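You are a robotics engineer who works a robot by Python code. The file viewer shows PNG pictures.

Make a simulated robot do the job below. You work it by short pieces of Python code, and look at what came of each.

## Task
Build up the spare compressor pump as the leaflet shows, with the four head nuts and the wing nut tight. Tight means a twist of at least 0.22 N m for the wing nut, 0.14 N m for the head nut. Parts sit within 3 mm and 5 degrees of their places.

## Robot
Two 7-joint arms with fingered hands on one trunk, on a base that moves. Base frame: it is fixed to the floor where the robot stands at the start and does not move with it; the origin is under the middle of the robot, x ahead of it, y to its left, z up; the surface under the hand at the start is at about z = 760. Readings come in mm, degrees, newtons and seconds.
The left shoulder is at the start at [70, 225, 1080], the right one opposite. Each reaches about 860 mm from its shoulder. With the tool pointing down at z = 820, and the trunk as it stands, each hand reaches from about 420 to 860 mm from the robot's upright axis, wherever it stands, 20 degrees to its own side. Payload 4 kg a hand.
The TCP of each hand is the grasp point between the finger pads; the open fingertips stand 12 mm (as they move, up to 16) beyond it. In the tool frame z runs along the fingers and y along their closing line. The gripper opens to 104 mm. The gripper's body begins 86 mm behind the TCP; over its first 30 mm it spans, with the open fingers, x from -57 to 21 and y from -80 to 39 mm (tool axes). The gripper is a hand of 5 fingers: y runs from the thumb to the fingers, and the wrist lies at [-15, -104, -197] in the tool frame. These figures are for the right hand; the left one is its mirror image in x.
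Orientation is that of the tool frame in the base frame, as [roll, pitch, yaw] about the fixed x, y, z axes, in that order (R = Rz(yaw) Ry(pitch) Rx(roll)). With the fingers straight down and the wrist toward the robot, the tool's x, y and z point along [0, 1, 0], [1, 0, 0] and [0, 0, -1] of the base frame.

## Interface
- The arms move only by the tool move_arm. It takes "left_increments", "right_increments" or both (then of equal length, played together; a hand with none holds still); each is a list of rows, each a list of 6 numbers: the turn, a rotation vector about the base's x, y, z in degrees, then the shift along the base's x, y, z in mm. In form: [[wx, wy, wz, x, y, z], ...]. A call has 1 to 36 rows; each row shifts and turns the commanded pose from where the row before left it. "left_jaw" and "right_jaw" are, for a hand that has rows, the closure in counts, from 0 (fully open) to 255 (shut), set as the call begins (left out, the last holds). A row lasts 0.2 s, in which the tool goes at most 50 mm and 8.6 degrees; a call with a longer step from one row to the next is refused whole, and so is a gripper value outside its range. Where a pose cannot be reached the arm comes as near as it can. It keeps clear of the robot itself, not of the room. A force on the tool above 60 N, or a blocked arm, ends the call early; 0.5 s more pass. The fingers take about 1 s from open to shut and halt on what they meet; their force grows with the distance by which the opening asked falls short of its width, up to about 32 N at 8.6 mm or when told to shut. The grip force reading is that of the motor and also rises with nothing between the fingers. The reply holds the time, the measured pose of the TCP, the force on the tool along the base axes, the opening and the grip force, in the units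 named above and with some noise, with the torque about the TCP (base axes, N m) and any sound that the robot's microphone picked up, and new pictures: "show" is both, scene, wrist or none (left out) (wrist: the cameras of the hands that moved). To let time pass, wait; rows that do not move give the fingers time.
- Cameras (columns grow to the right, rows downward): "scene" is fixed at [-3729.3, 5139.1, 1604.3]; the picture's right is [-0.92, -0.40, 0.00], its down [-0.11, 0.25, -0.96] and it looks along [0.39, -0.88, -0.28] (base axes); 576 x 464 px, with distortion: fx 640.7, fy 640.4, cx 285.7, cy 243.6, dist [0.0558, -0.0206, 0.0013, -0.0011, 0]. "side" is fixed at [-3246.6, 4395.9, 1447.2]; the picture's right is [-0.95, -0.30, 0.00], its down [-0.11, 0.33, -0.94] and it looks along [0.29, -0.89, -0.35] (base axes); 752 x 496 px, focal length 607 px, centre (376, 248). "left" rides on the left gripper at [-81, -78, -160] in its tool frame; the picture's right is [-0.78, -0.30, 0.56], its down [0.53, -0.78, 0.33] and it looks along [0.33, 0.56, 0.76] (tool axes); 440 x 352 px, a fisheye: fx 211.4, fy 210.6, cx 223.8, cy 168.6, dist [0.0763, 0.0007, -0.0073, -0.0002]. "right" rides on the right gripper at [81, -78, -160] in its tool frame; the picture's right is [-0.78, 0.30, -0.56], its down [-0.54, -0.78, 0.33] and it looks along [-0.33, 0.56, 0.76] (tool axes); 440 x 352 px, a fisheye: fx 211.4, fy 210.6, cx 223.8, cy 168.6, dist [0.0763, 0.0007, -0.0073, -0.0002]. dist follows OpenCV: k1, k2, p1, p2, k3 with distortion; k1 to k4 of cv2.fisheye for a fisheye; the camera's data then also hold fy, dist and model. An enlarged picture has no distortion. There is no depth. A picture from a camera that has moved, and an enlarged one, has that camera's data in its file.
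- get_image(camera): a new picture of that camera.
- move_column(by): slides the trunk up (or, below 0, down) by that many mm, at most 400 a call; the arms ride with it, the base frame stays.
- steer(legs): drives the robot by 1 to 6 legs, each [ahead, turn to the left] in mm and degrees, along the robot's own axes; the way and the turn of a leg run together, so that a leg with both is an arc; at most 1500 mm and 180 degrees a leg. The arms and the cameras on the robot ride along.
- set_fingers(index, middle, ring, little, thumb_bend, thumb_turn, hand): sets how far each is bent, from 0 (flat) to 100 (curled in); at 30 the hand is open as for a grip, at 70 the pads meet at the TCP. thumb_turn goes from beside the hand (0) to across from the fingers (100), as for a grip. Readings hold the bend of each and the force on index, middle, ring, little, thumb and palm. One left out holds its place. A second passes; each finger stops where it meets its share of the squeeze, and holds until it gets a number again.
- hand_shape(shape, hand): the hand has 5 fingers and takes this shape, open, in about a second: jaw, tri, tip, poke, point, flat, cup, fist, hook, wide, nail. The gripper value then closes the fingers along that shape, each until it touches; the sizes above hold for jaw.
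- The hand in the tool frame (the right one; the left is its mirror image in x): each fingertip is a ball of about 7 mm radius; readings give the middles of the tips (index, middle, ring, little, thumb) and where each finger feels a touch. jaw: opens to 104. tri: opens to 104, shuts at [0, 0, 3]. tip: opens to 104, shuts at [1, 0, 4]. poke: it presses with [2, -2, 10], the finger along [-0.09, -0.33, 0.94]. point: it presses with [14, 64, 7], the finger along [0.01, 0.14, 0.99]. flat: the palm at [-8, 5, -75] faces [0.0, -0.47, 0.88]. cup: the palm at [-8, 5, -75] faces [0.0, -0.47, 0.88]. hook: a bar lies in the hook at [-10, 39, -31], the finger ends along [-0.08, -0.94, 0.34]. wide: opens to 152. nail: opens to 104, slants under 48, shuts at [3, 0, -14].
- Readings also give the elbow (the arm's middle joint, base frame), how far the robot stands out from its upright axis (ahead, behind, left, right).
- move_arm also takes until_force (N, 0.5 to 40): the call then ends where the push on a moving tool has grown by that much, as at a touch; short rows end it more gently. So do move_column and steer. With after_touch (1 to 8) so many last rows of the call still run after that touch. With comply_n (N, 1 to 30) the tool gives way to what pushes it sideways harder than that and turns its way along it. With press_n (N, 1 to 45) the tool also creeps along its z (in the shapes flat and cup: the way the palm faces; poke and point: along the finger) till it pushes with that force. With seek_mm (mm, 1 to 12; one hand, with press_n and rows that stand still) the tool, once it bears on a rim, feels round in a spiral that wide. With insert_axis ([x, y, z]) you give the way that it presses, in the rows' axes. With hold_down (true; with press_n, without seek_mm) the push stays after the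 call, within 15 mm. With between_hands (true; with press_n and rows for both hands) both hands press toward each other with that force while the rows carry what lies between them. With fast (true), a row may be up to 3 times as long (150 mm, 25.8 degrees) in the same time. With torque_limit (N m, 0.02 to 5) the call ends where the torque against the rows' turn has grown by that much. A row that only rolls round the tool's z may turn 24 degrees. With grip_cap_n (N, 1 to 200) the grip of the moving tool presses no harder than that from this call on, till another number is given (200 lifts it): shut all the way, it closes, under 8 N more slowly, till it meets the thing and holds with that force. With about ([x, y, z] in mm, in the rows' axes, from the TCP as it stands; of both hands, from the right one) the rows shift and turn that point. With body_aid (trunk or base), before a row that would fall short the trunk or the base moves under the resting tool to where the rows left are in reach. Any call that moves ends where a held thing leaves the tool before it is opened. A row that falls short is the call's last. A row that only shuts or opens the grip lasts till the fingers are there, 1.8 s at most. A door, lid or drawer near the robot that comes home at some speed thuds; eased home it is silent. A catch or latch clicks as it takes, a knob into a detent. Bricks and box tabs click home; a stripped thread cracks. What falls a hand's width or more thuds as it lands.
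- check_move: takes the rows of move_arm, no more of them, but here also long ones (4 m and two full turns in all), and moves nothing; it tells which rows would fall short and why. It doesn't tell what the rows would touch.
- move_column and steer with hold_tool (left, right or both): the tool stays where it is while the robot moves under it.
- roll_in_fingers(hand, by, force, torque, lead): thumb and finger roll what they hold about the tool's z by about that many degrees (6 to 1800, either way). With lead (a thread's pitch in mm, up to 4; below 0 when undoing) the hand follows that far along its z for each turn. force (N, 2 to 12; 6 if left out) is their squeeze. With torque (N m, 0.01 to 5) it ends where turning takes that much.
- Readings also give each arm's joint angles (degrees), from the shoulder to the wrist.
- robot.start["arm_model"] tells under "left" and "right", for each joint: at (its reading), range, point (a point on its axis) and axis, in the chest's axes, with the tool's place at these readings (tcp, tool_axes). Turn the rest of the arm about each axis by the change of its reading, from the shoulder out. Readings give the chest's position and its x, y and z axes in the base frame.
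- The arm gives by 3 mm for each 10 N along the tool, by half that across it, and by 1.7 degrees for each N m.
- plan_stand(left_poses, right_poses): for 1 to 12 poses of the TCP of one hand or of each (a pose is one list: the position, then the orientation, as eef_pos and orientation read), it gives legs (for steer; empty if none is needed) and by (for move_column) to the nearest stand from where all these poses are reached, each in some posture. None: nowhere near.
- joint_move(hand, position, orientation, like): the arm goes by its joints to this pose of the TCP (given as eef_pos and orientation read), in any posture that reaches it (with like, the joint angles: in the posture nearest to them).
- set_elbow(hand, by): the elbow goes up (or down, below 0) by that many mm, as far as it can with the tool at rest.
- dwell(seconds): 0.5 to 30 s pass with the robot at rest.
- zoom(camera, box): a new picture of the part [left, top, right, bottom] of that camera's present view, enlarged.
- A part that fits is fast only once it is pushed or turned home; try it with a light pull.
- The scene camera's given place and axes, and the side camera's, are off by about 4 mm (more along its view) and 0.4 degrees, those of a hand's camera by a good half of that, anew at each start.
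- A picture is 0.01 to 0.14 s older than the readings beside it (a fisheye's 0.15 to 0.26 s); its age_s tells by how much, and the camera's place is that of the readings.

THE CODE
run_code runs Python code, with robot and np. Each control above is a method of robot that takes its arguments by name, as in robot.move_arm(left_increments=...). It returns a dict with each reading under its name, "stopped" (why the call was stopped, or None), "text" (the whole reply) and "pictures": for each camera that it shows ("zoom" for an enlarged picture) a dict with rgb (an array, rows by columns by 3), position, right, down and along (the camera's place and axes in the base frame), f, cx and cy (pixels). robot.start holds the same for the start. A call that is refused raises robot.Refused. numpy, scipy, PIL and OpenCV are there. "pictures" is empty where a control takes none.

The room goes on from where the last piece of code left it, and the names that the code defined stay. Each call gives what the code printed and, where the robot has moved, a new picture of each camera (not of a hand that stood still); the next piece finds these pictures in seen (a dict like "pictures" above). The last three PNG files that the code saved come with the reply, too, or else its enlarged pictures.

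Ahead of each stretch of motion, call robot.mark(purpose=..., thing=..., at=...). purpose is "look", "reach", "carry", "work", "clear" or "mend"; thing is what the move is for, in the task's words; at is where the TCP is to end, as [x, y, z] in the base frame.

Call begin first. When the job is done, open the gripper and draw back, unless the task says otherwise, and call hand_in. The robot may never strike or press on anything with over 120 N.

Request:
begin()

```text
The code runs in /workdir/runs/start0.
time: 0.0
left_eef_pos: [513.6, 60.6, 1121.0]
left_orientation: [179.9, 0.0, 90.0]
left_contact_force: [-0.4, -0.2, 0.3]
left_torque: [0.05, 0.0, 0.0]
left_grip_width: 103.6
left_grip_force: 0.1
left_shape: jaw
left_bend: [30.0, 30.0, 30.0, 30.0, 30.0, 97.0]
left_finger forces: [0.1, 0.0, 0.1, 0.0, 0.1, 0.0]
left_fingertips: [[-6.0, 58.3, 2.9], [11.3, 59.2, 4.0], [28.4, 60.0, 0.4], [42.7, 56.9, -19.5], [0.5, -58.7, 2.3]]
left_joint angles: [98.9, 21.1, -56.1, 100.5, 66.0, -115.2, 66.0]
left_elbow: [378.0, 329.0, 1138.1]
right_eef_pos: [410.5, -395.6, 1091.7]
right_orientation: [-179.9, -0.1, 89.9]
right_contact_force: [-0.1, 0.0, -0.1]
right_torque: [0.02, 0.01, -0.02]
right_grip_width: 103.5
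right_grip_force: 0.0
right_shape: jaw
right_bend: [30.0, 30.0, 30.0, 30.0, 30.0, 97.0]
right_finger forces: [0.0, 0.0, 0.1, 0.0, 0.1, 0.0]
right_fingertips: [[5.6, 58.2, 2.9], [-11.8, 59.4, 3.9], [-28.2, 59.1, -0.7], [-43.2, 56.6, -18.9], [0.9, -58.8, 2.8]]
right_joint angles: [25.6, 111.5, 2.6, 117.5, 105.0, -72.3, 27.9]
right_elbow: [34.4, -533.2, 1197.2]
trunk travel left (down, up): [-575.0, 365.0]
robot x, y, heading: [0.7, -0.1, 0.0]
stands out: [590.0, 270.0, 402.0, 609.0]
chest position: [-0.2, -0.6, 1079.6]
chest axes: [[1.0, 0.0, -0.0002], [0.0, 1.0, 0.0001], [0.0002, -0.0001, 1.0]]
at 0 s; pictures: scene, right, left, side
```

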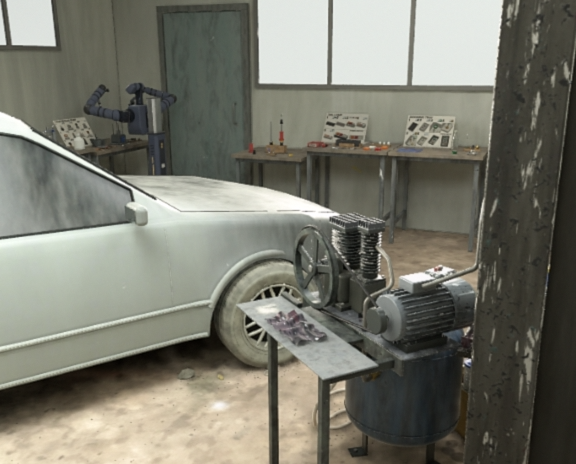

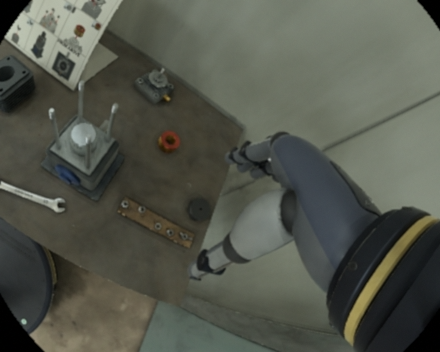

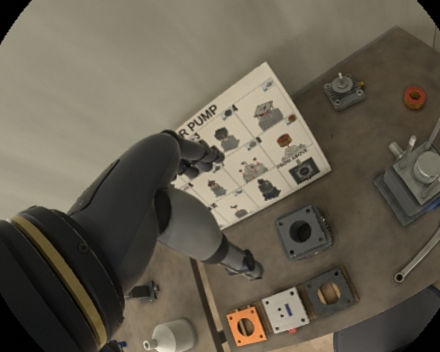

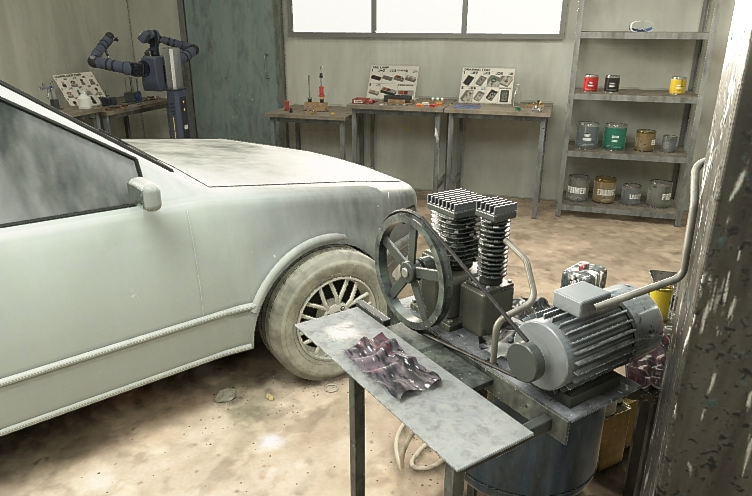

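```python
import numpy as np, cv2
from PIL import Image
print(robot.start.keys())
for k,v in robot.start['pictures'].items():
    print(k,{a:b for a,b in v.items() if a!='rgb'})
print(robot.start['arm_model'])
z=robot.zoom(camera='left',box=[170,55,340,235])
print({a:b for a,b in z['pictures']['zoom'].items() if a!='rgb'}, z['pictures']['zoom']['rgb'].shape)
z2=robot.zoom(camera='right',box=[0,0,130,110])
z3=robot.zoom(camera='side',box=[30,20,200,150])
```

```text
dict_keys(['stopped', 'text', 'time', 'left_eef_pos', 'left_orientation', 'left_contact_force', 'left_torque', 'left_grip_width', 'left_grip_force', 'left_shape', 'left_bend', 'left_finger forces', 'left_fingertips', 'left_joint angles', 'left_elbow', 'right_eef_pos', 'right_orientation', 'right_contact_force', 'right_torque', 'right_grip_width', 'right_grip_force', 'right_shape', 'right_bend', 'right_finger forces', 'right_fingertips', 'right_joint angles', 'right_elbow', 'trunk travel left (down, up)', 'robot x, y, heading', 'stands out', 'chest position', 'chest axes', 'pictures', 'arm_model'])
scene {'position': array([-3729.3,  5139.1,  1604.3]), 'right': array([-0.9157, -0.4018,  0.    ]), 'down': array([-0.1107,  0.2524, -0.9613]), 'along': array([ 0.3862, -0.8803, -0.2756]), 'f': 640.7, 'cx': 285.7, 'cy': 243.6, 'fy': 640.4, 'dist': array([ 0.0558, -0.0206,  0.0013, -0.0011,  0.    ]), 'model': 'radial', 'age_s': 0.098}
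right {'position': array([ 333.1, -314.2, 1252.1]), 'right': array([ 0.2946, -0.7769,  0.5563]), 'down': array([-0.7775, -0.5333, -0.3331]), 'along': array([ 0.5556, -0.3344, -0.7613]), 'f': 211.4, 'cx': 223.8, 'cy': 168.6, 'fy': 210.6, 'dist': array([ 0.0763,  0.0007, -0.0073, -0.0002]), 'model': 'fisheye', 'age_s': 0.177}
left {'position': array([ 436.5,  -20.7, 1281.3]), 'right': array([-0.2951, -0.7763, -0.5571]), 'down': array([-0.7764,  0.5346, -0.3336]), 'along': array([ 0.5568,  0.3341, -0.7605]), 'f': 211.4, 'cx': 223.8, 'cy': 168.6, 'fy': 210.6, 'dist': array([ 0.0763,  0.0007, -0.0073, -0.0002]), 'model': 'fisheye', 'age_s': 0.21}
side {'position': array([-3246.6,  4395.9,  1447.2]), 'right': array([-0.9524, -0.3049,  0.    ]), 'down': array([-0.1063,  0.3319, -0.9373]), 'along': array([ 0.2858, -0.8927, -0.3485]), 'f': 606.8, 'cx': 376.0, 'cy': 248.0, 'age_s': 0.06}
{'left': {'at': [98.92, 21.13, -56.09, 100.47, 66.02, -115.17, 65.99], 'range': [[-66.0, 170.0], [-23.0, 147.0], [-147.0, 147.0], [2.0, 144.0], [-164.0, 164.0], [-115.0, 115.0], [-172.0, 172.0]], 'point': [[69.8, 155.1, 0.1], [69.8, 225.1, 0.0], [161.1, 260.8, 14.4], [378.1, 328.6, 59.8], [400.8, 250.9, 120.5], [408.8, 76.6, 238.8], [441.9, 76.6, 194.9]], 'axis': [[0.0, -1.0, 0.0001], [-0.1552, 0.0001, 0.9879], [-0.9215, -0.3605, -0.1447], [0.3275, -0.5204, -0.7886], [-0.0381, 0.8267, -0.5614], [-0.7295, -0.4069, -0.5498], [-0.6019, 0.0001, 0.7986]], 'slides': [False, False, False, False, False, False, False], 'tcp': [513.2, 61.6, 41.6], 'tool_axes': [[0.0001, 1.0, -0.0001], [1.0, -0.0001, 0.0001], [0.0001, -0.0001, -1.0]]}, 'right': {'at': [25.6, 111.47, 2.59, 117.51, 104.97, -72.29, 27.89], 'range': [[-66.0, 170.0], [-23.0, 147.0], [-147.0, 147.0], [2.0, 144.0], [-164.0, 164.0], [-115.0, 115.0],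 [-172.0, 172.0]], 'point': [[69.8, -154.9, 0.1], [69.8, -224.9, 0.1], [54.2, -317.0, 32.8], [35.3, -531.6, 118.5], [125.5, -503.9, 154.9], [306.0, -410.2, 210.6], [339.1, -410.2, 166.6]], 'axis': [[0.0, -1.0, 0.0001], [-0.9017, -0.0001, -0.4323], [-0.1582, -0.9305, 0.3302], [-0.4426, 0.3658, 0.8187], [0.856, 0.4445, 0.2641], [0.3726, -0.8844, 0.281], [0.6018, -0.0002, -0.7986]], 'slides': [False, False, False, False, False, False, False], 'tcp': [410.4, -395.2, 13.3], 'tool_axes': [[0.0011, 1.0, 0.0006], [1.0, -0.0011, 0.0], [0.0, 0.0006, -1.0]]}}
{'position': array([ 436.5,  -20.7, 1281.3]), 'right': array([-0.2951, -0.7763, -0.5571]), 'down': array([-0.7764,  0.5346, -0.3336]), 'along': array([ 0.5568,  0.3341, -0.7605]), 'f': 443.5, 'cx': 137.5, 'cy': 283.6, 'age_s': 0.21} (440, 440, 3)
at 0 s; pictures: 002_zoom.png, 003_zoom.png, 004_zoom.png
```

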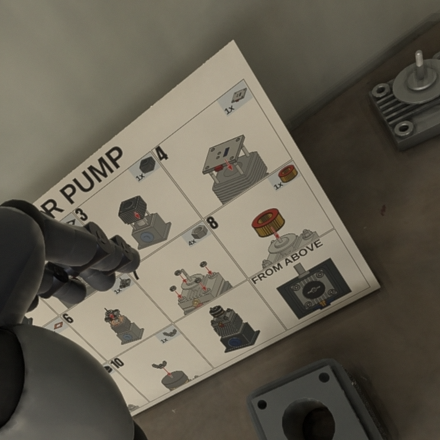

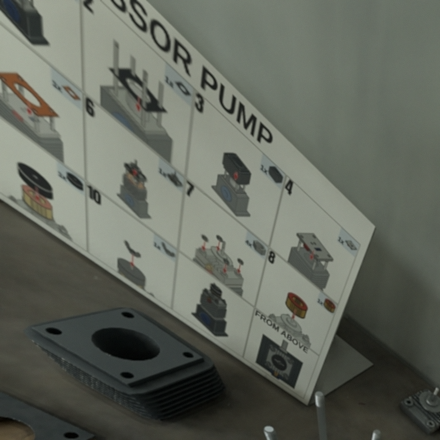

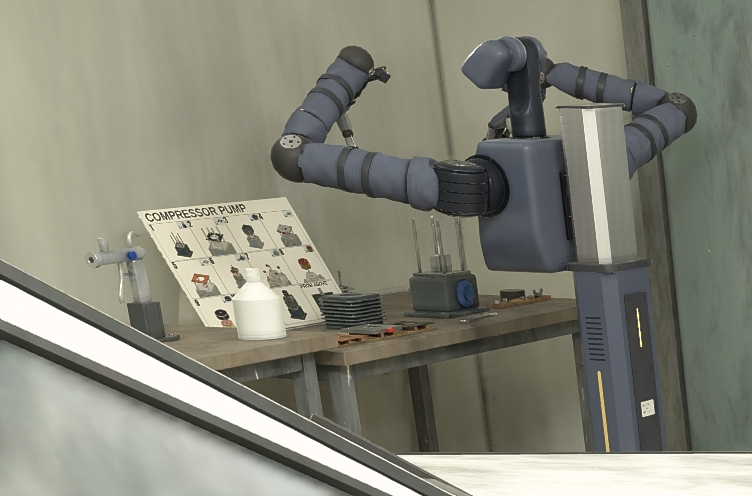

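```python
import os
def Z(cam,box):
    return robot.zoom(camera=cam,box=[int(b) for b in box])['pictures']['zoom']
def save(name,img):
    Image.fromarray(np.ascontiguousarray(img).astype(np.uint8)).save(name)
def grid(ims,nc):
    h=max(i.shape[0] for i in ims); w=max(i.shape[1] for i in ims)
    nr=(len(ims)+nc-1)//nc
    o=np.zeros((nr*h,nc*w,3),np.uint8)
    for k,i in enumerate(ims):
        o[(k//nc)*h:(k//nc)*h+i.shape[0],(k%nc)*w:(k%nc)*w+i.shape[1]]=i
    return o
def proj(c,P):
    P=np.asarray(P,float)
    d=P-c['position']
    x=d@c['right'];y=d@c['down'];z=d@c['along']
    if c.get('model')=='fisheye':
        r=np.hypot(x,y)+1e-12; th=np.arctan2(r,z); k=c['dist']
        td=th*(1+k[0]*th**2+k[1]*th**4+k[2]*th**6+k[3]*th**8)
        return np.stack([c['cx']+c['f']*td*x/r, c['cy']+c['fy']*td*y/r],-1)
    if c.get('model')=='radial':
        a=x/z;b=y/z;k=c['dist'];r2=a*a+b*b
        s=1+k[0]*r2+k[1]*r2**2+k[4]*r2**3
        return np.stack([c['cx']+c['f']*(a*s+2*k[2]*a*b+k[3]*(r2+2*a*a)),c['cy']+c['fy']*(b*s+k[2]*(r2+2*b*b)+2*k[3]*a*b)],-1)
    z=np.where(z>1e-3,z,1e-3)
    return np.stack([c['cx']+c['f']*x/z,c['cy']+c.get('fy',c['f'])*y/z],-1)
def ray(c,uv):
    u,v=uv
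    a=(u-c['cx'])/c['f'];b=(v-c['cy'])/c.get('fy',c['f'])
    if c.get('model')=='fisheye':
        td=np.hypot(a,b)+1e-12;k=c['dist'];th=td
        for i in range(20):
            th=td/(1+k[0]*th**2+k[1]*th**4+k[2]*th**6+k[3]*th**8)
        d=np.array([a/td*np.sin(th),b/td*np.sin(th),np.cos(th)])
    else:
        d=np.array([a,b,1.])
    d=d[0]*c['right']+d[1]*c['down']+d[2]*c['along']
    return d/np.linalg.norm(d)
def onz(c,uv,z):
    d=ray(c,uv);return c['position']+d*(z-c['position'][2])/d[2]
def tri(obs):
    A=np.zeros((3,3));b=np.zeros(3)
    for c,uv in obs:
        d=ray(c,uv);M=np.eye(3)-np.outer(d,d);A+=M;b+=M@c['position']
    P=np.linalg.solve(A,b)
    return P,[round(float(np.linalg.norm(np.cross(P-c['position'],ray(c,uv)))),2) for c,uv in obs]
S0=robot.start['pictures']
def tiles(cam,x0,y0,x1,y1,s=72,step=64):
    out=[]
    for y in range(y0,y1-s+step,step):
        for x in range(x0,x1-s+step,step):
            xx=min(x,440-s);yy=min(y,352-s)
            try: out.append(Z(cam,[xx,yy,xx+s,yy+s]))
            except Exception as e: print(xx,yy,e)
    return out
TL0=tiles('left',150,20,440,352)
TR0=tiles('right',0,0,260,300)
print(len(TL0),len(TR0))
def render(cs,P):
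    out=np.zeros(P.shape[:2]+(3,),np.float32);W=np.zeros(P.shape[:2],np.float32)
    for c in cs:
        uv=proj(c,P).astype(np.float32);h,w=c['rgb'].shape[:2]
        wt=np.minimum(np.minimum(uv[...,0],w-1-uv[...,0]),np.minimum(uv[...,1],h-1-uv[...,1]))
        wt=np.clip(wt,0,30)*(((P-c['position'])@c['along'])>0)
        if wt.max()<=0: continue
        im=cv2.remap(c['rgb'],uv[...,0],uv[...,1],cv2.INTER_CUBIC).astype(np.float32)
        out+=im*wt[...,None];W+=wt
    return (out/np.maximum(W,1e-6)[...,None]).clip(0,255).astype(np.uint8)
def topview(cs,x0,x1,y0,y1,z,s=2.0,g=50,gain=1.0):
    xs=np.arange(x1,x0,-1/s);ys=np.arange(y1,y0,-1/s)
    P=np.stack([np.repeat(xs[:,None],len(ys),1),np.repeat(ys[None],len(xs),0),np.full((len(xs),len(ys)),z)],-1)
    im=(render(cs,P).astype(float)*gain).clip(0,255).astype(np.uint8).copy()
    if g:
        for x in np.arange(np.ceil(x0/g)*g,x1,g):
            r=int(round((x1-x)*s));cv2.line(im,(0,r),(8,r),(255,255,0),1);cv2.putText(im,'%d'%x,(10,r+4),0,0.4,(255,255,0),1)
            for y in np.arange(np.ceil(y0/g)*g,y1,g):
                c=int(round((y1-y)*s));cv2.drawMarker(im,(c,r),(0,255,255),cv2.MARKER_CROSS,5,1)
        for y in np.arange(np.ceil(y0/g)*g,y1,g):
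            c=int(round((y1-y)*s));cv2.line(im,(c,0),(c,8),(255,255,0),1);cv2.putText(im,'%d'%y,(c-12,20),0,0.4,(255,255,0),1)
    return im
save('a.png',topview(TL0,300,900,-600,350,760,s=1.5,gain=1.5))
save('b.png',topview(TR0,300,900,-600,350,760,s=1.5,gain=1.5))
```

```text
30 20
at 0 s; pictures: a.png, b.png
```

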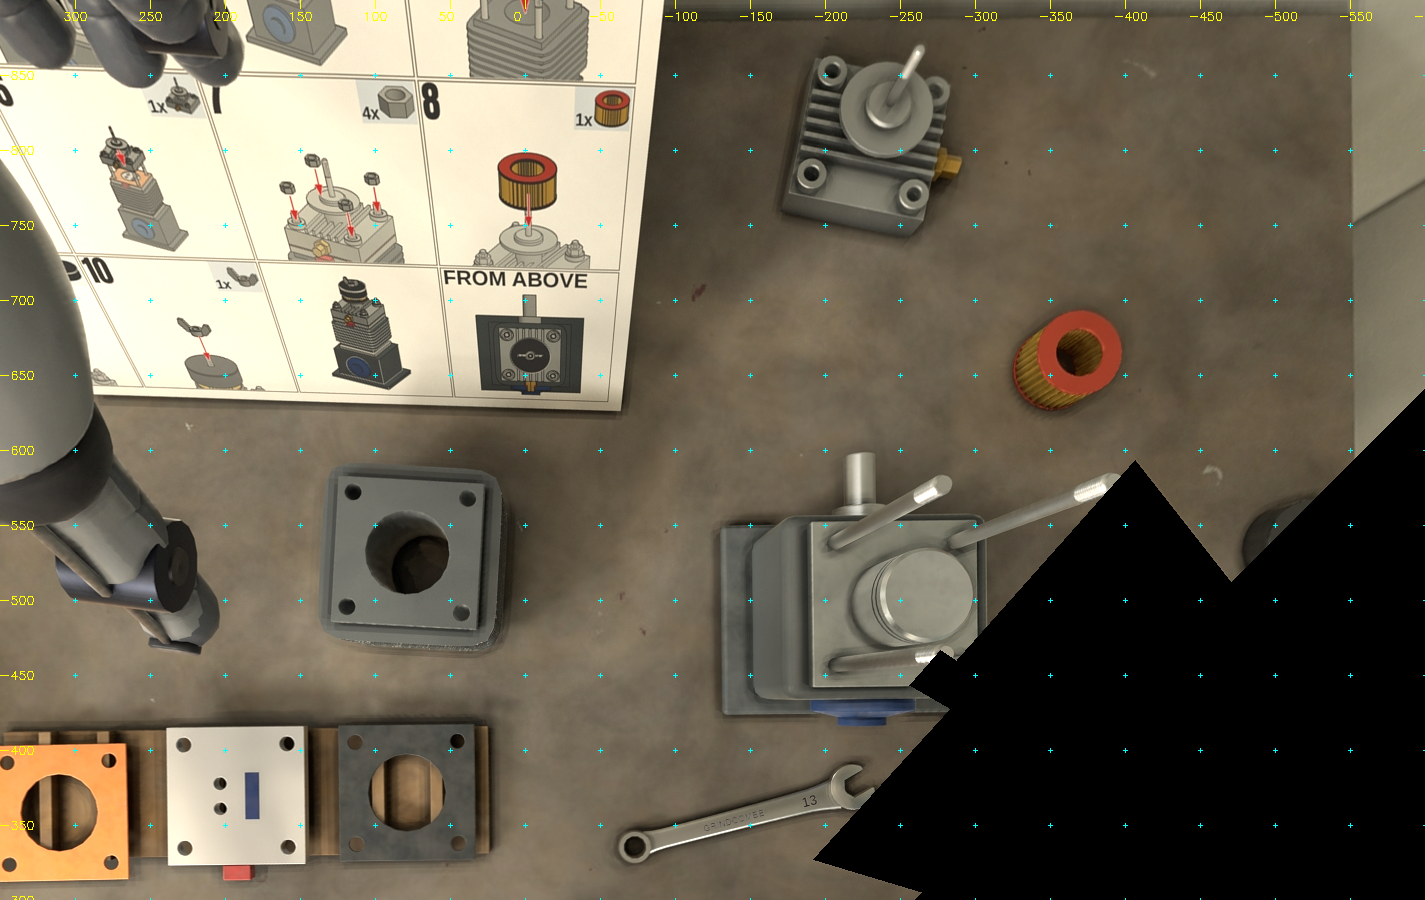

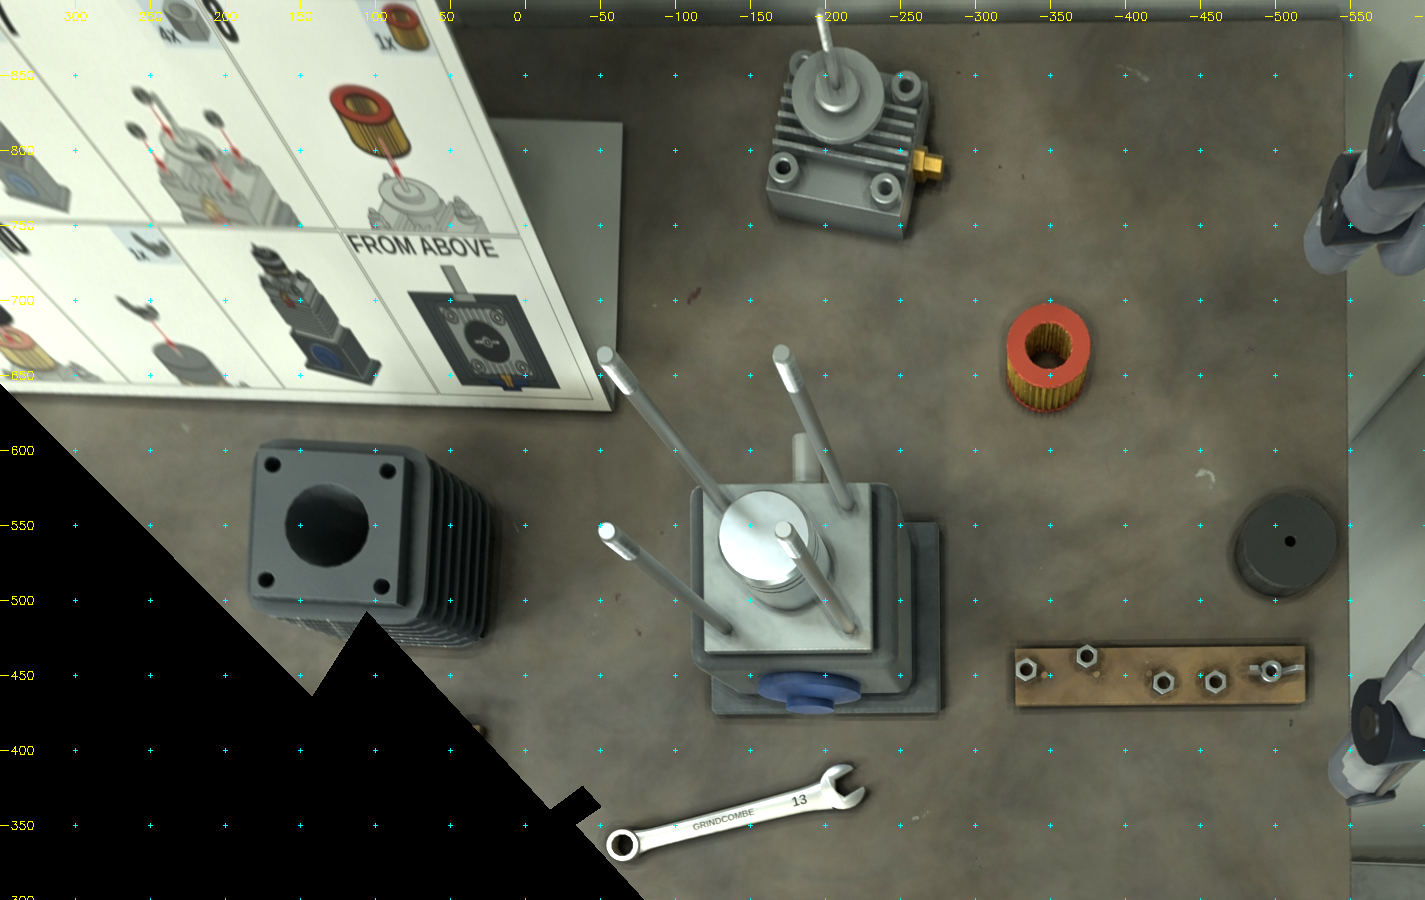

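```python
cl=z['pictures']['zoom'];cr=z2['pictures']['zoom']
A,e=tri([(cl,(233,40)),(cr,(376,226))]);print(A,e)
B,e=tri([(cl,(381,287)),(cr,(307,405))]);print(B,e)
u=np.array([636-626,290+62,0.]);u/=np.linalg.norm(u)
v=A-B;H=np.linalg.norm(v);v=v-(v@u)*u;v/=np.linalg.norm(v);print(H,v)
def leaf(cs,a0,a1,b0,b1,s,gain=1.2):
    aa=np.arange(a1,a0,-1/s);bb=np.arange(b1,b0,-1/s)
    P=B+aa[None,:,None]*u+bb[:,None,None]*v
    return (render(cs,P)*gain).clip(0,255)
TLl=TL0+tiles('left',100,90,230,260)
save('a.png',leaf(TLl,-10,400,-10,H+10,3.5))
save('b.png',leaf(TR0,-10,400,-10,H+10,3.5))
zs=Z('side',[45,60,135,120]); save('c.png',zs['rgb'])
```

```text
[ 771.70570076  -66.81392665 1026.78132316] [0.33, 0.33]
[621.70608014 -62.50853011 769.79539123] [0.85, 0.85]
297.5906447388167 [ 0.50405104 -0.01431963  0.86355515]
at 0 s; pictures: a.png, b.png, c.png
```

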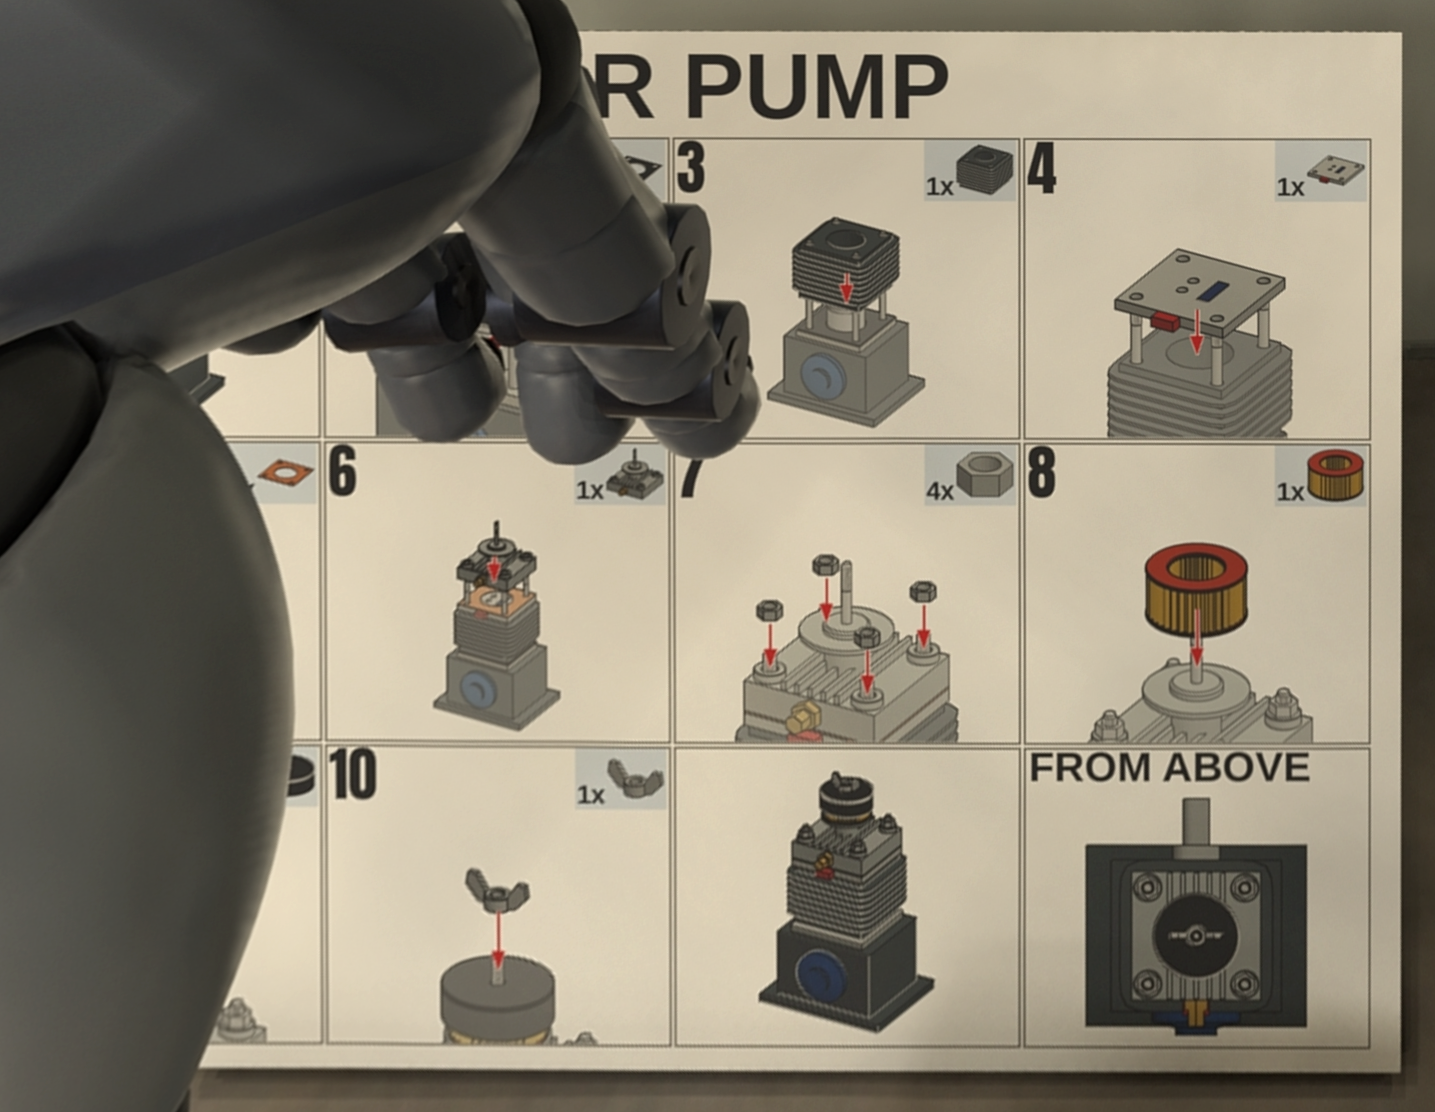

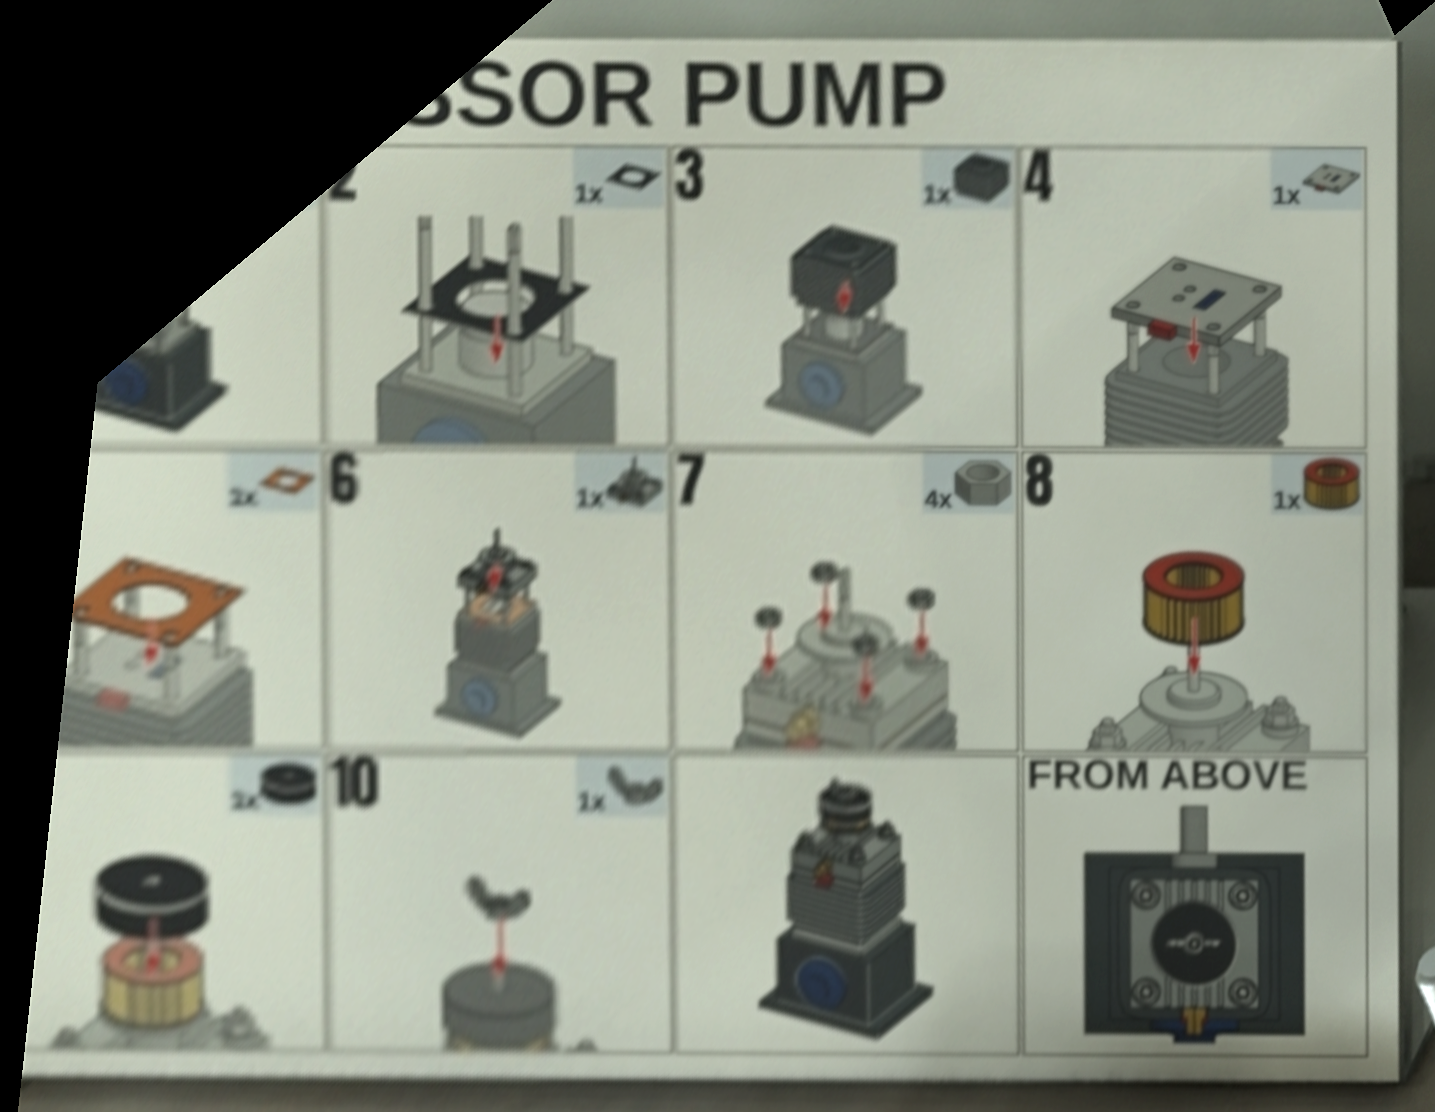

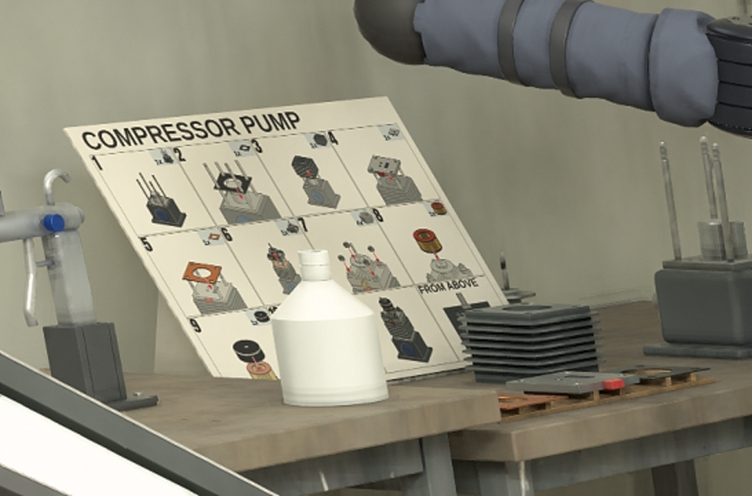

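```python
def tv2P(px,x1,y1,z,s): return np.array([x1-px[1]/s,y1-px[0]/s,z])
def triP(pairs):
    A=np.zeros((3,3));b=np.zeros(3);ds=[]
    for o,p in pairs:
        d=(p-o)/np.linalg.norm(p-o);M=np.eye(3)-np.outer(d,d);A+=M;b+=M@o;ds.append((o,d))
    P=np.linalg.solve(A,b)
    return P.round(1),[round(float(np.linalg.norm(np.cross(P-o,d))),2) for o,d in ds]
oL=S0['left']['position'];oR=S0['right']['position']
def T2(l,r): return triP([(oL,tv2P(l,900,350,760,1.5)),(oR,tv2P(r,900,350,760,1.5))])
for n,l,r in [('studFL',(943,484),(605,355)),('studFR',(1113,480),(783,353)),('studNL',(942,657),(607,531)),
 ('piston',(925,595),(764,535)),('deck NL',(813,686),(705,651)),('deck FL',(811,521),(703,484)),
 ('barrel FL',(353,492),(272,465)),('barrel FR',(468,498),(388,471)),('barrel NL',(347,606),(266,580)),('barrel NR',(461,613),(382,587)),
 ('head NL',(812,173),(783,167)),('head NR',(914,194),(885,188)),('head FL',(832,71),(802,63)),('head FR',(937,90),(906,86)),('headstud',(919,48),(821,12)),('brass',(958,167),(940,167)),
 ('filter',(1079,352),(1048,345)),('spanner ring',(634,846),(622,845)),('stain',(699,292),(694,295)),('stain2',(1213,470),(1206,476)),('stain3',(188,426),(185,427)),('baseNL',(723,713),(713,713))]:
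    print(n,*T2(l,r))
save('a.png',topview(TL0,290,440,0,380,775,s=4,g=20,gain=1.5))
save('b.png',topview(TR0,410,600,-560,-300,770,s=5,g=20,gain=1.5))
save('c.png',grid([Z('side',[100,85,140,110])['rgb'],Z('side',[115,65,160,100])['rgb']],2))
```

```text
studFL [ 517.2 -169.7  979.3] [0.91, 0.91]
studFR [ 518.7 -235.4  978.7] [1.19, 1.19]
studNL [ 451.3 -170.   978.8] [0.03, 0.03]
piston [ 485.5 -202.3  896.1] [0.36, 0.36]
deck NL [ 440.5 -159.2  858.5] [1.11, 1.11]
deck FL [ 529.6 -158.1  858.5] [1.14, 1.14]
barrel FL [552.   95.6 834.3] [0.75, 0.75]
barrel FR [548.5  29.9 834.4] [0.74, 0.74]
barrel NL [486.9  99.1 834.2] [0.72, 0.72]
barrel NR [483.   33.9 833.6] [0.62, 0.62]
head NL [ 763.  -180.8  789.8] [1.51, 1.51]
head NR [ 749.9 -244.8  789.8] [1.51, 1.51]
head FL [ 826.3 -193.   791.2] [1.17, 1.17]
head FR [ 813.4 -258.2  791. ] [2.11, 2.11]
headstud [ 790.4 -219.3  851.5] [1.56, 1.56]
brass [ 774.7 -278.5  777.6] [1.81, 1.81]
filter [ 649.8 -347.   792. ] [1.47, 1.47]
spanner ring [337.4 -71.2 772.1] [0.93, 0.93]
stain [ 701.6 -114.6  764.4] [1.36, 1.36]
stain2 [ 583.5 -454.1  763.3] [2.35, 2.35]
stain3 [614.4 223.5 762.7] [0.65, 0.65]
baseNL [ 423.9 -129.5  770. ] [1.1, 1.1]
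at 0 s; pictures: a.png, b.png, c.png
```

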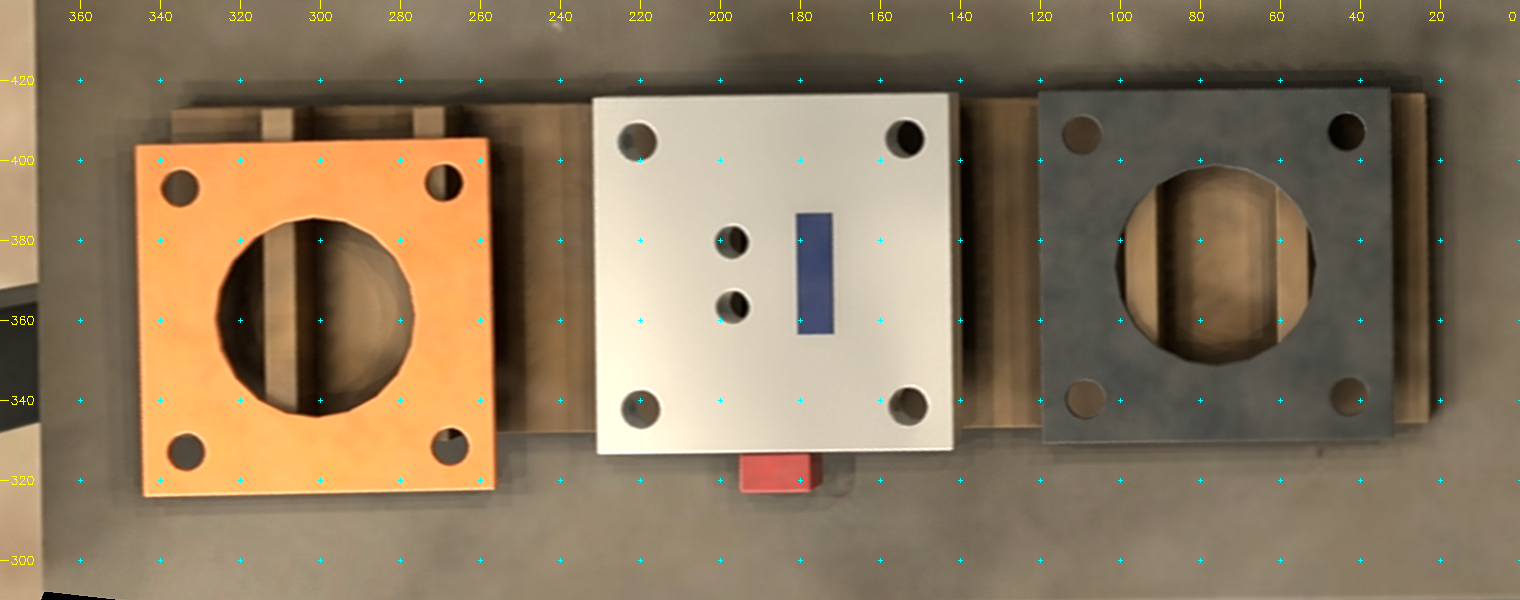

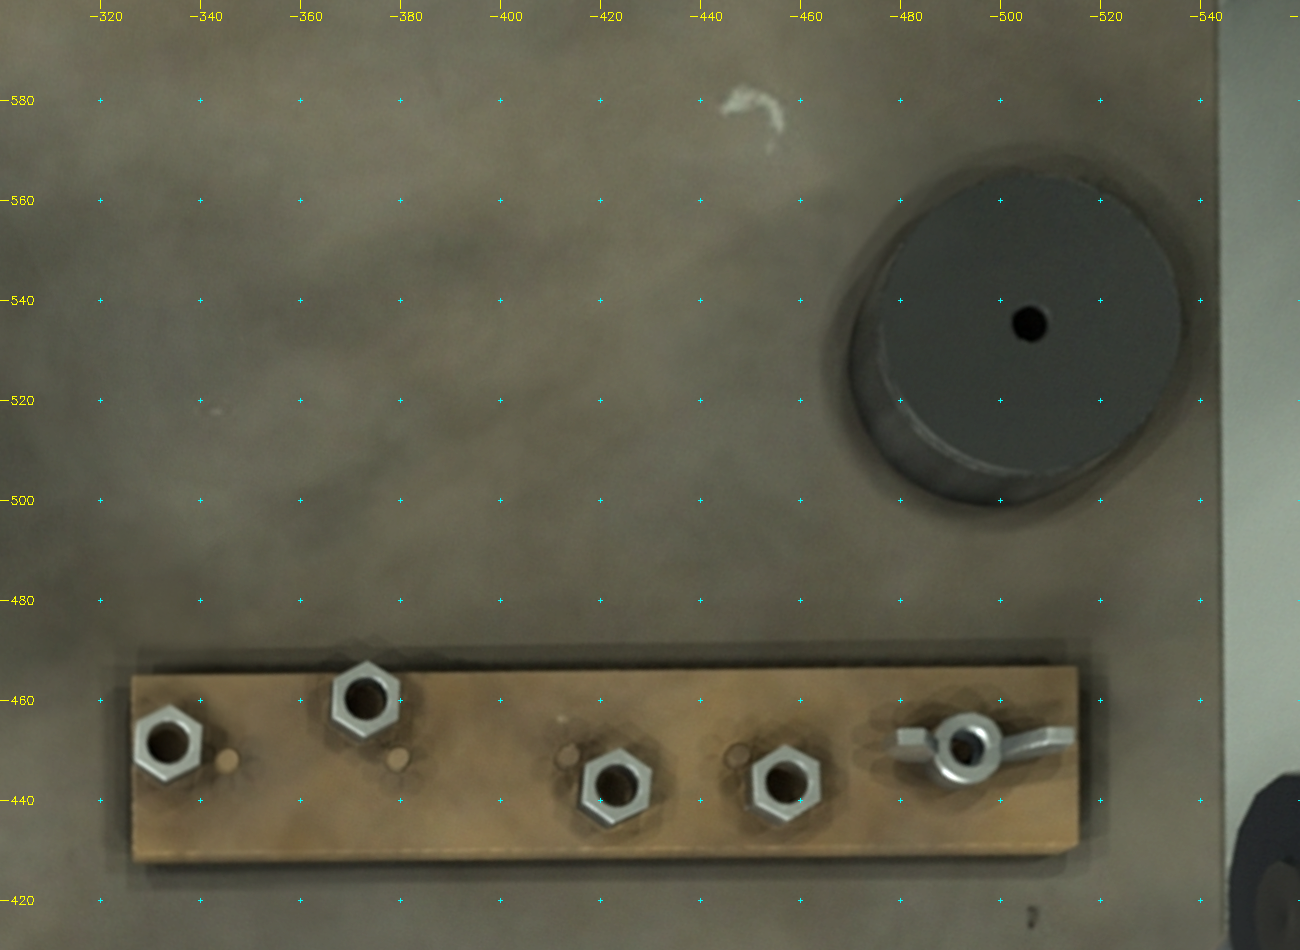

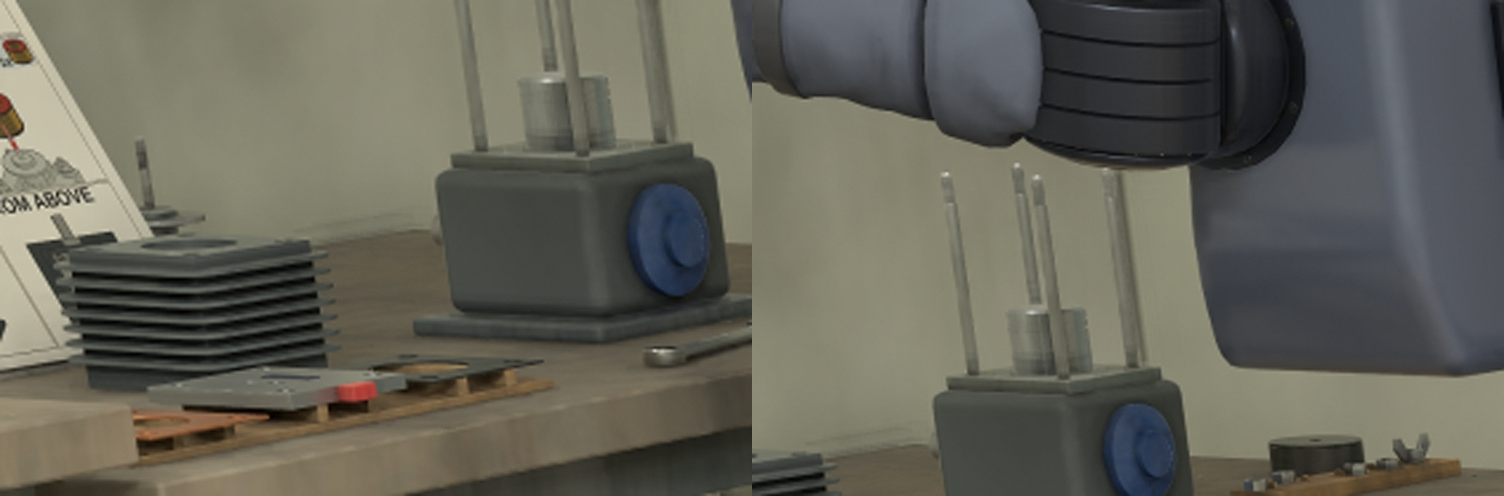

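```python
from scipy.spatial.transform import Rotation as Rot, Slerp
from scipy.optimize import least_squares
ST=dict(robot.start)
def upd(r):
    for k,v in r.items():
        if k not in('pictures',): ST[k]=v
    return r
def pose(h,r=None):
    r=r or ST
    return np.array(r[h+'_eef_pos'],float),Rot.from_euler('xyz',r[h+'_orientation'],degrees=True)
def down(yaw=0):  # yaw 0: fingers down, wrist toward robot
    return Rot.from_euler('xyz',[180,0,90+yaw],degrees=True)
def rowto(p0,R0,p1,R1):
    return list((R1*R0.inv()).as_rotvec(degrees=True))+list(np.asarray(p1,float)-p0)
def chk(h,wps):
    p,R=pose(h);rows=[]
    for q,Q in wps:
        rows.append([float(x) for x in rowto(p,R,q,Q)]);p,R=np.array(q,float),Q
    r=robot.check_move(**{h+'_increments':rows});return r
for h,yaw1,yaw2 in [('left',0,0),('left',-90,-90),('left',0,-90),('right',0,0),('right',90,90),('right',90,0)]:
    r=chk(h,[([374,76,900],down(yaw1)),([374,76,776],down(yaw1)),([374,76,1020],down(yaw1)),([485,-202,1020],down(yaw2)),([485,-202,915],down(yaw2))])
    print(h,yaw1,yaw2,r['text'],'\n')
print(r.keys())
```

```text
left 0 0 every row is in reach
left fingertips at the last pose, as now bent (base frame): [[543.0, -207.0, 912.0], [544.0, -190.0, 911.0], [545.0, -173.0, 915.0], [542.0, -158.0, 934.0], [426.0, -201.0, 914.0]] 

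left -90 -90 every row is in reach
left fingertips at the last pose, as now bent (base frame): [[479.0, -259.0, 912.0], [496.0, -260.0, 911.0], [513.0, -261.0, 915.0], [528.0, -258.0, 934.0], [485.0, -142.0, 914.0]] 

left 0 -90 every row is in reach
left fingertips at the last pose, as now bent (base frame): [[479.0, -259.0, 912.0], [496.0, -260.0, 911.0], [513.0, -261.0, 915.0], [528.0, -258.0, 934.0], [485.0, -142.0, 914.0]] 

right 0 0 right hand would fall short: row 1, 2, 3, 4 (row 1: joint 1, 2 at its end (1 is at the shoulder); short by 159.0 mm and 0.0 degrees; another posture of the arm reaches the last pose; with body_aid the robot looks for a place from which the rows are in reach)
right fingertips at the last pose, as now bent (base frame): [[543.0, -196.0, 914.0], [544.0, -213.0, 913.0], [544.0, -230.0, 917.0], [542.0, -245.0, 936.0], [426.0, -202.0, 914.0]] 

right 90 90 right hand would fall short: row 1, 2, 3, 4 (row 1: joint 1, 2 at its end (1 is at the shoulder); short by 64.0 mm and 11.0 degrees; another posture of the arm reaches the last pose; with body_aid the robot looks for a place from which the rows are in reach)
right fingertips at the last pose, as now bent (base frame): [[479.0, -144.0, 914.0], [496.0, -143.0, 913.0], [513.0, -143.0, 917.0], [528.0, -145.0, 936.0], [485.0, -261.0, 914.0]] 

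right 90 0 right hand would fall short: row 1, 2, 3, 4 (row 1: joint 1, 2 at its end (1 is at the shoulder); short by 64.0 mm and 11.0 degrees; another posture of the arm reaches the last pose; with body_aid the robot looks for a place from which the rows are in reach)
right fingertips at the last pose, as now bent (base frame): [[543.0, -196.0, 914.0], [544.0, -213.0, 913.0], [544.0, -230.0, 917.0], [542.0, -245.0, 936.0], [426.0, -202.0, 914.0]] 

dict_keys(['stopped', 'text', 'right hand would fall short', 'right fingertips at the last pose, as now bent (base frame)', 'pictures'])
at 0 s; pictures: scene, side
```

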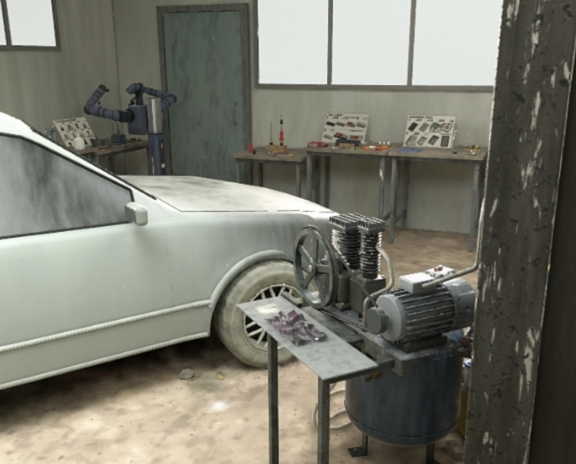

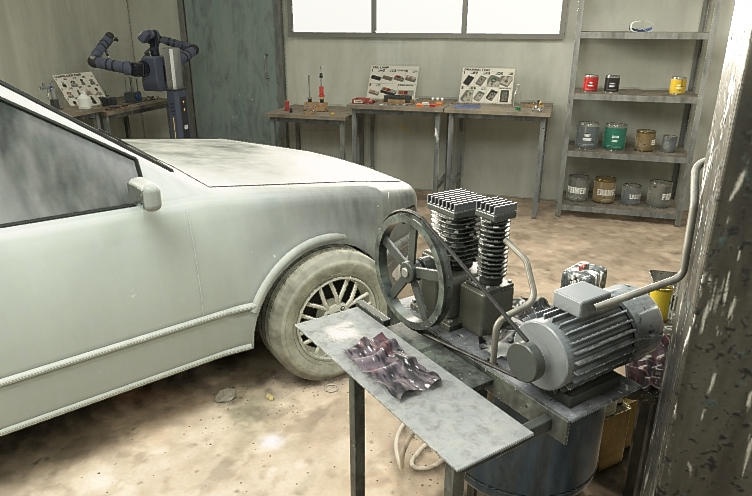

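```python
def view(cam,P,half,n=None):
    c=robot.get_image(camera=cam)['pictures'][cam]
    uv=proj(c,np.array(P,float));W,Hh=c['rgb'].shape[1],c['rgb'].shape[0]
    x0=int(np.clip(uv[0]-half,0,W-2*half));y0=int(np.clip(uv[1]-half,0,Hh-2*half))
    return Z(cam,[x0,y0,x0+2*half,y0+2*half])
a=Z('left',[130,110,300,300]);b=Z('right',[170,120,330,300])
c=Z('side',[80,28,135,78]);d=Z('scene',[78,78,135,135])
save('a.png',grid([a['rgb'],b['rgb']],2));save('b.png',grid([c['rgb'],d['rgb']],2))
save('c.png',grid([topview(TL0,450,590,-10,135,833,s=5,g=20,gain=1.7),topview(TL0,715,855,-300,-155,789,s=5,g=20,gain=1.7)],2))
```

```text
at 0 s; pictures: a.png, b.png, c.png
```

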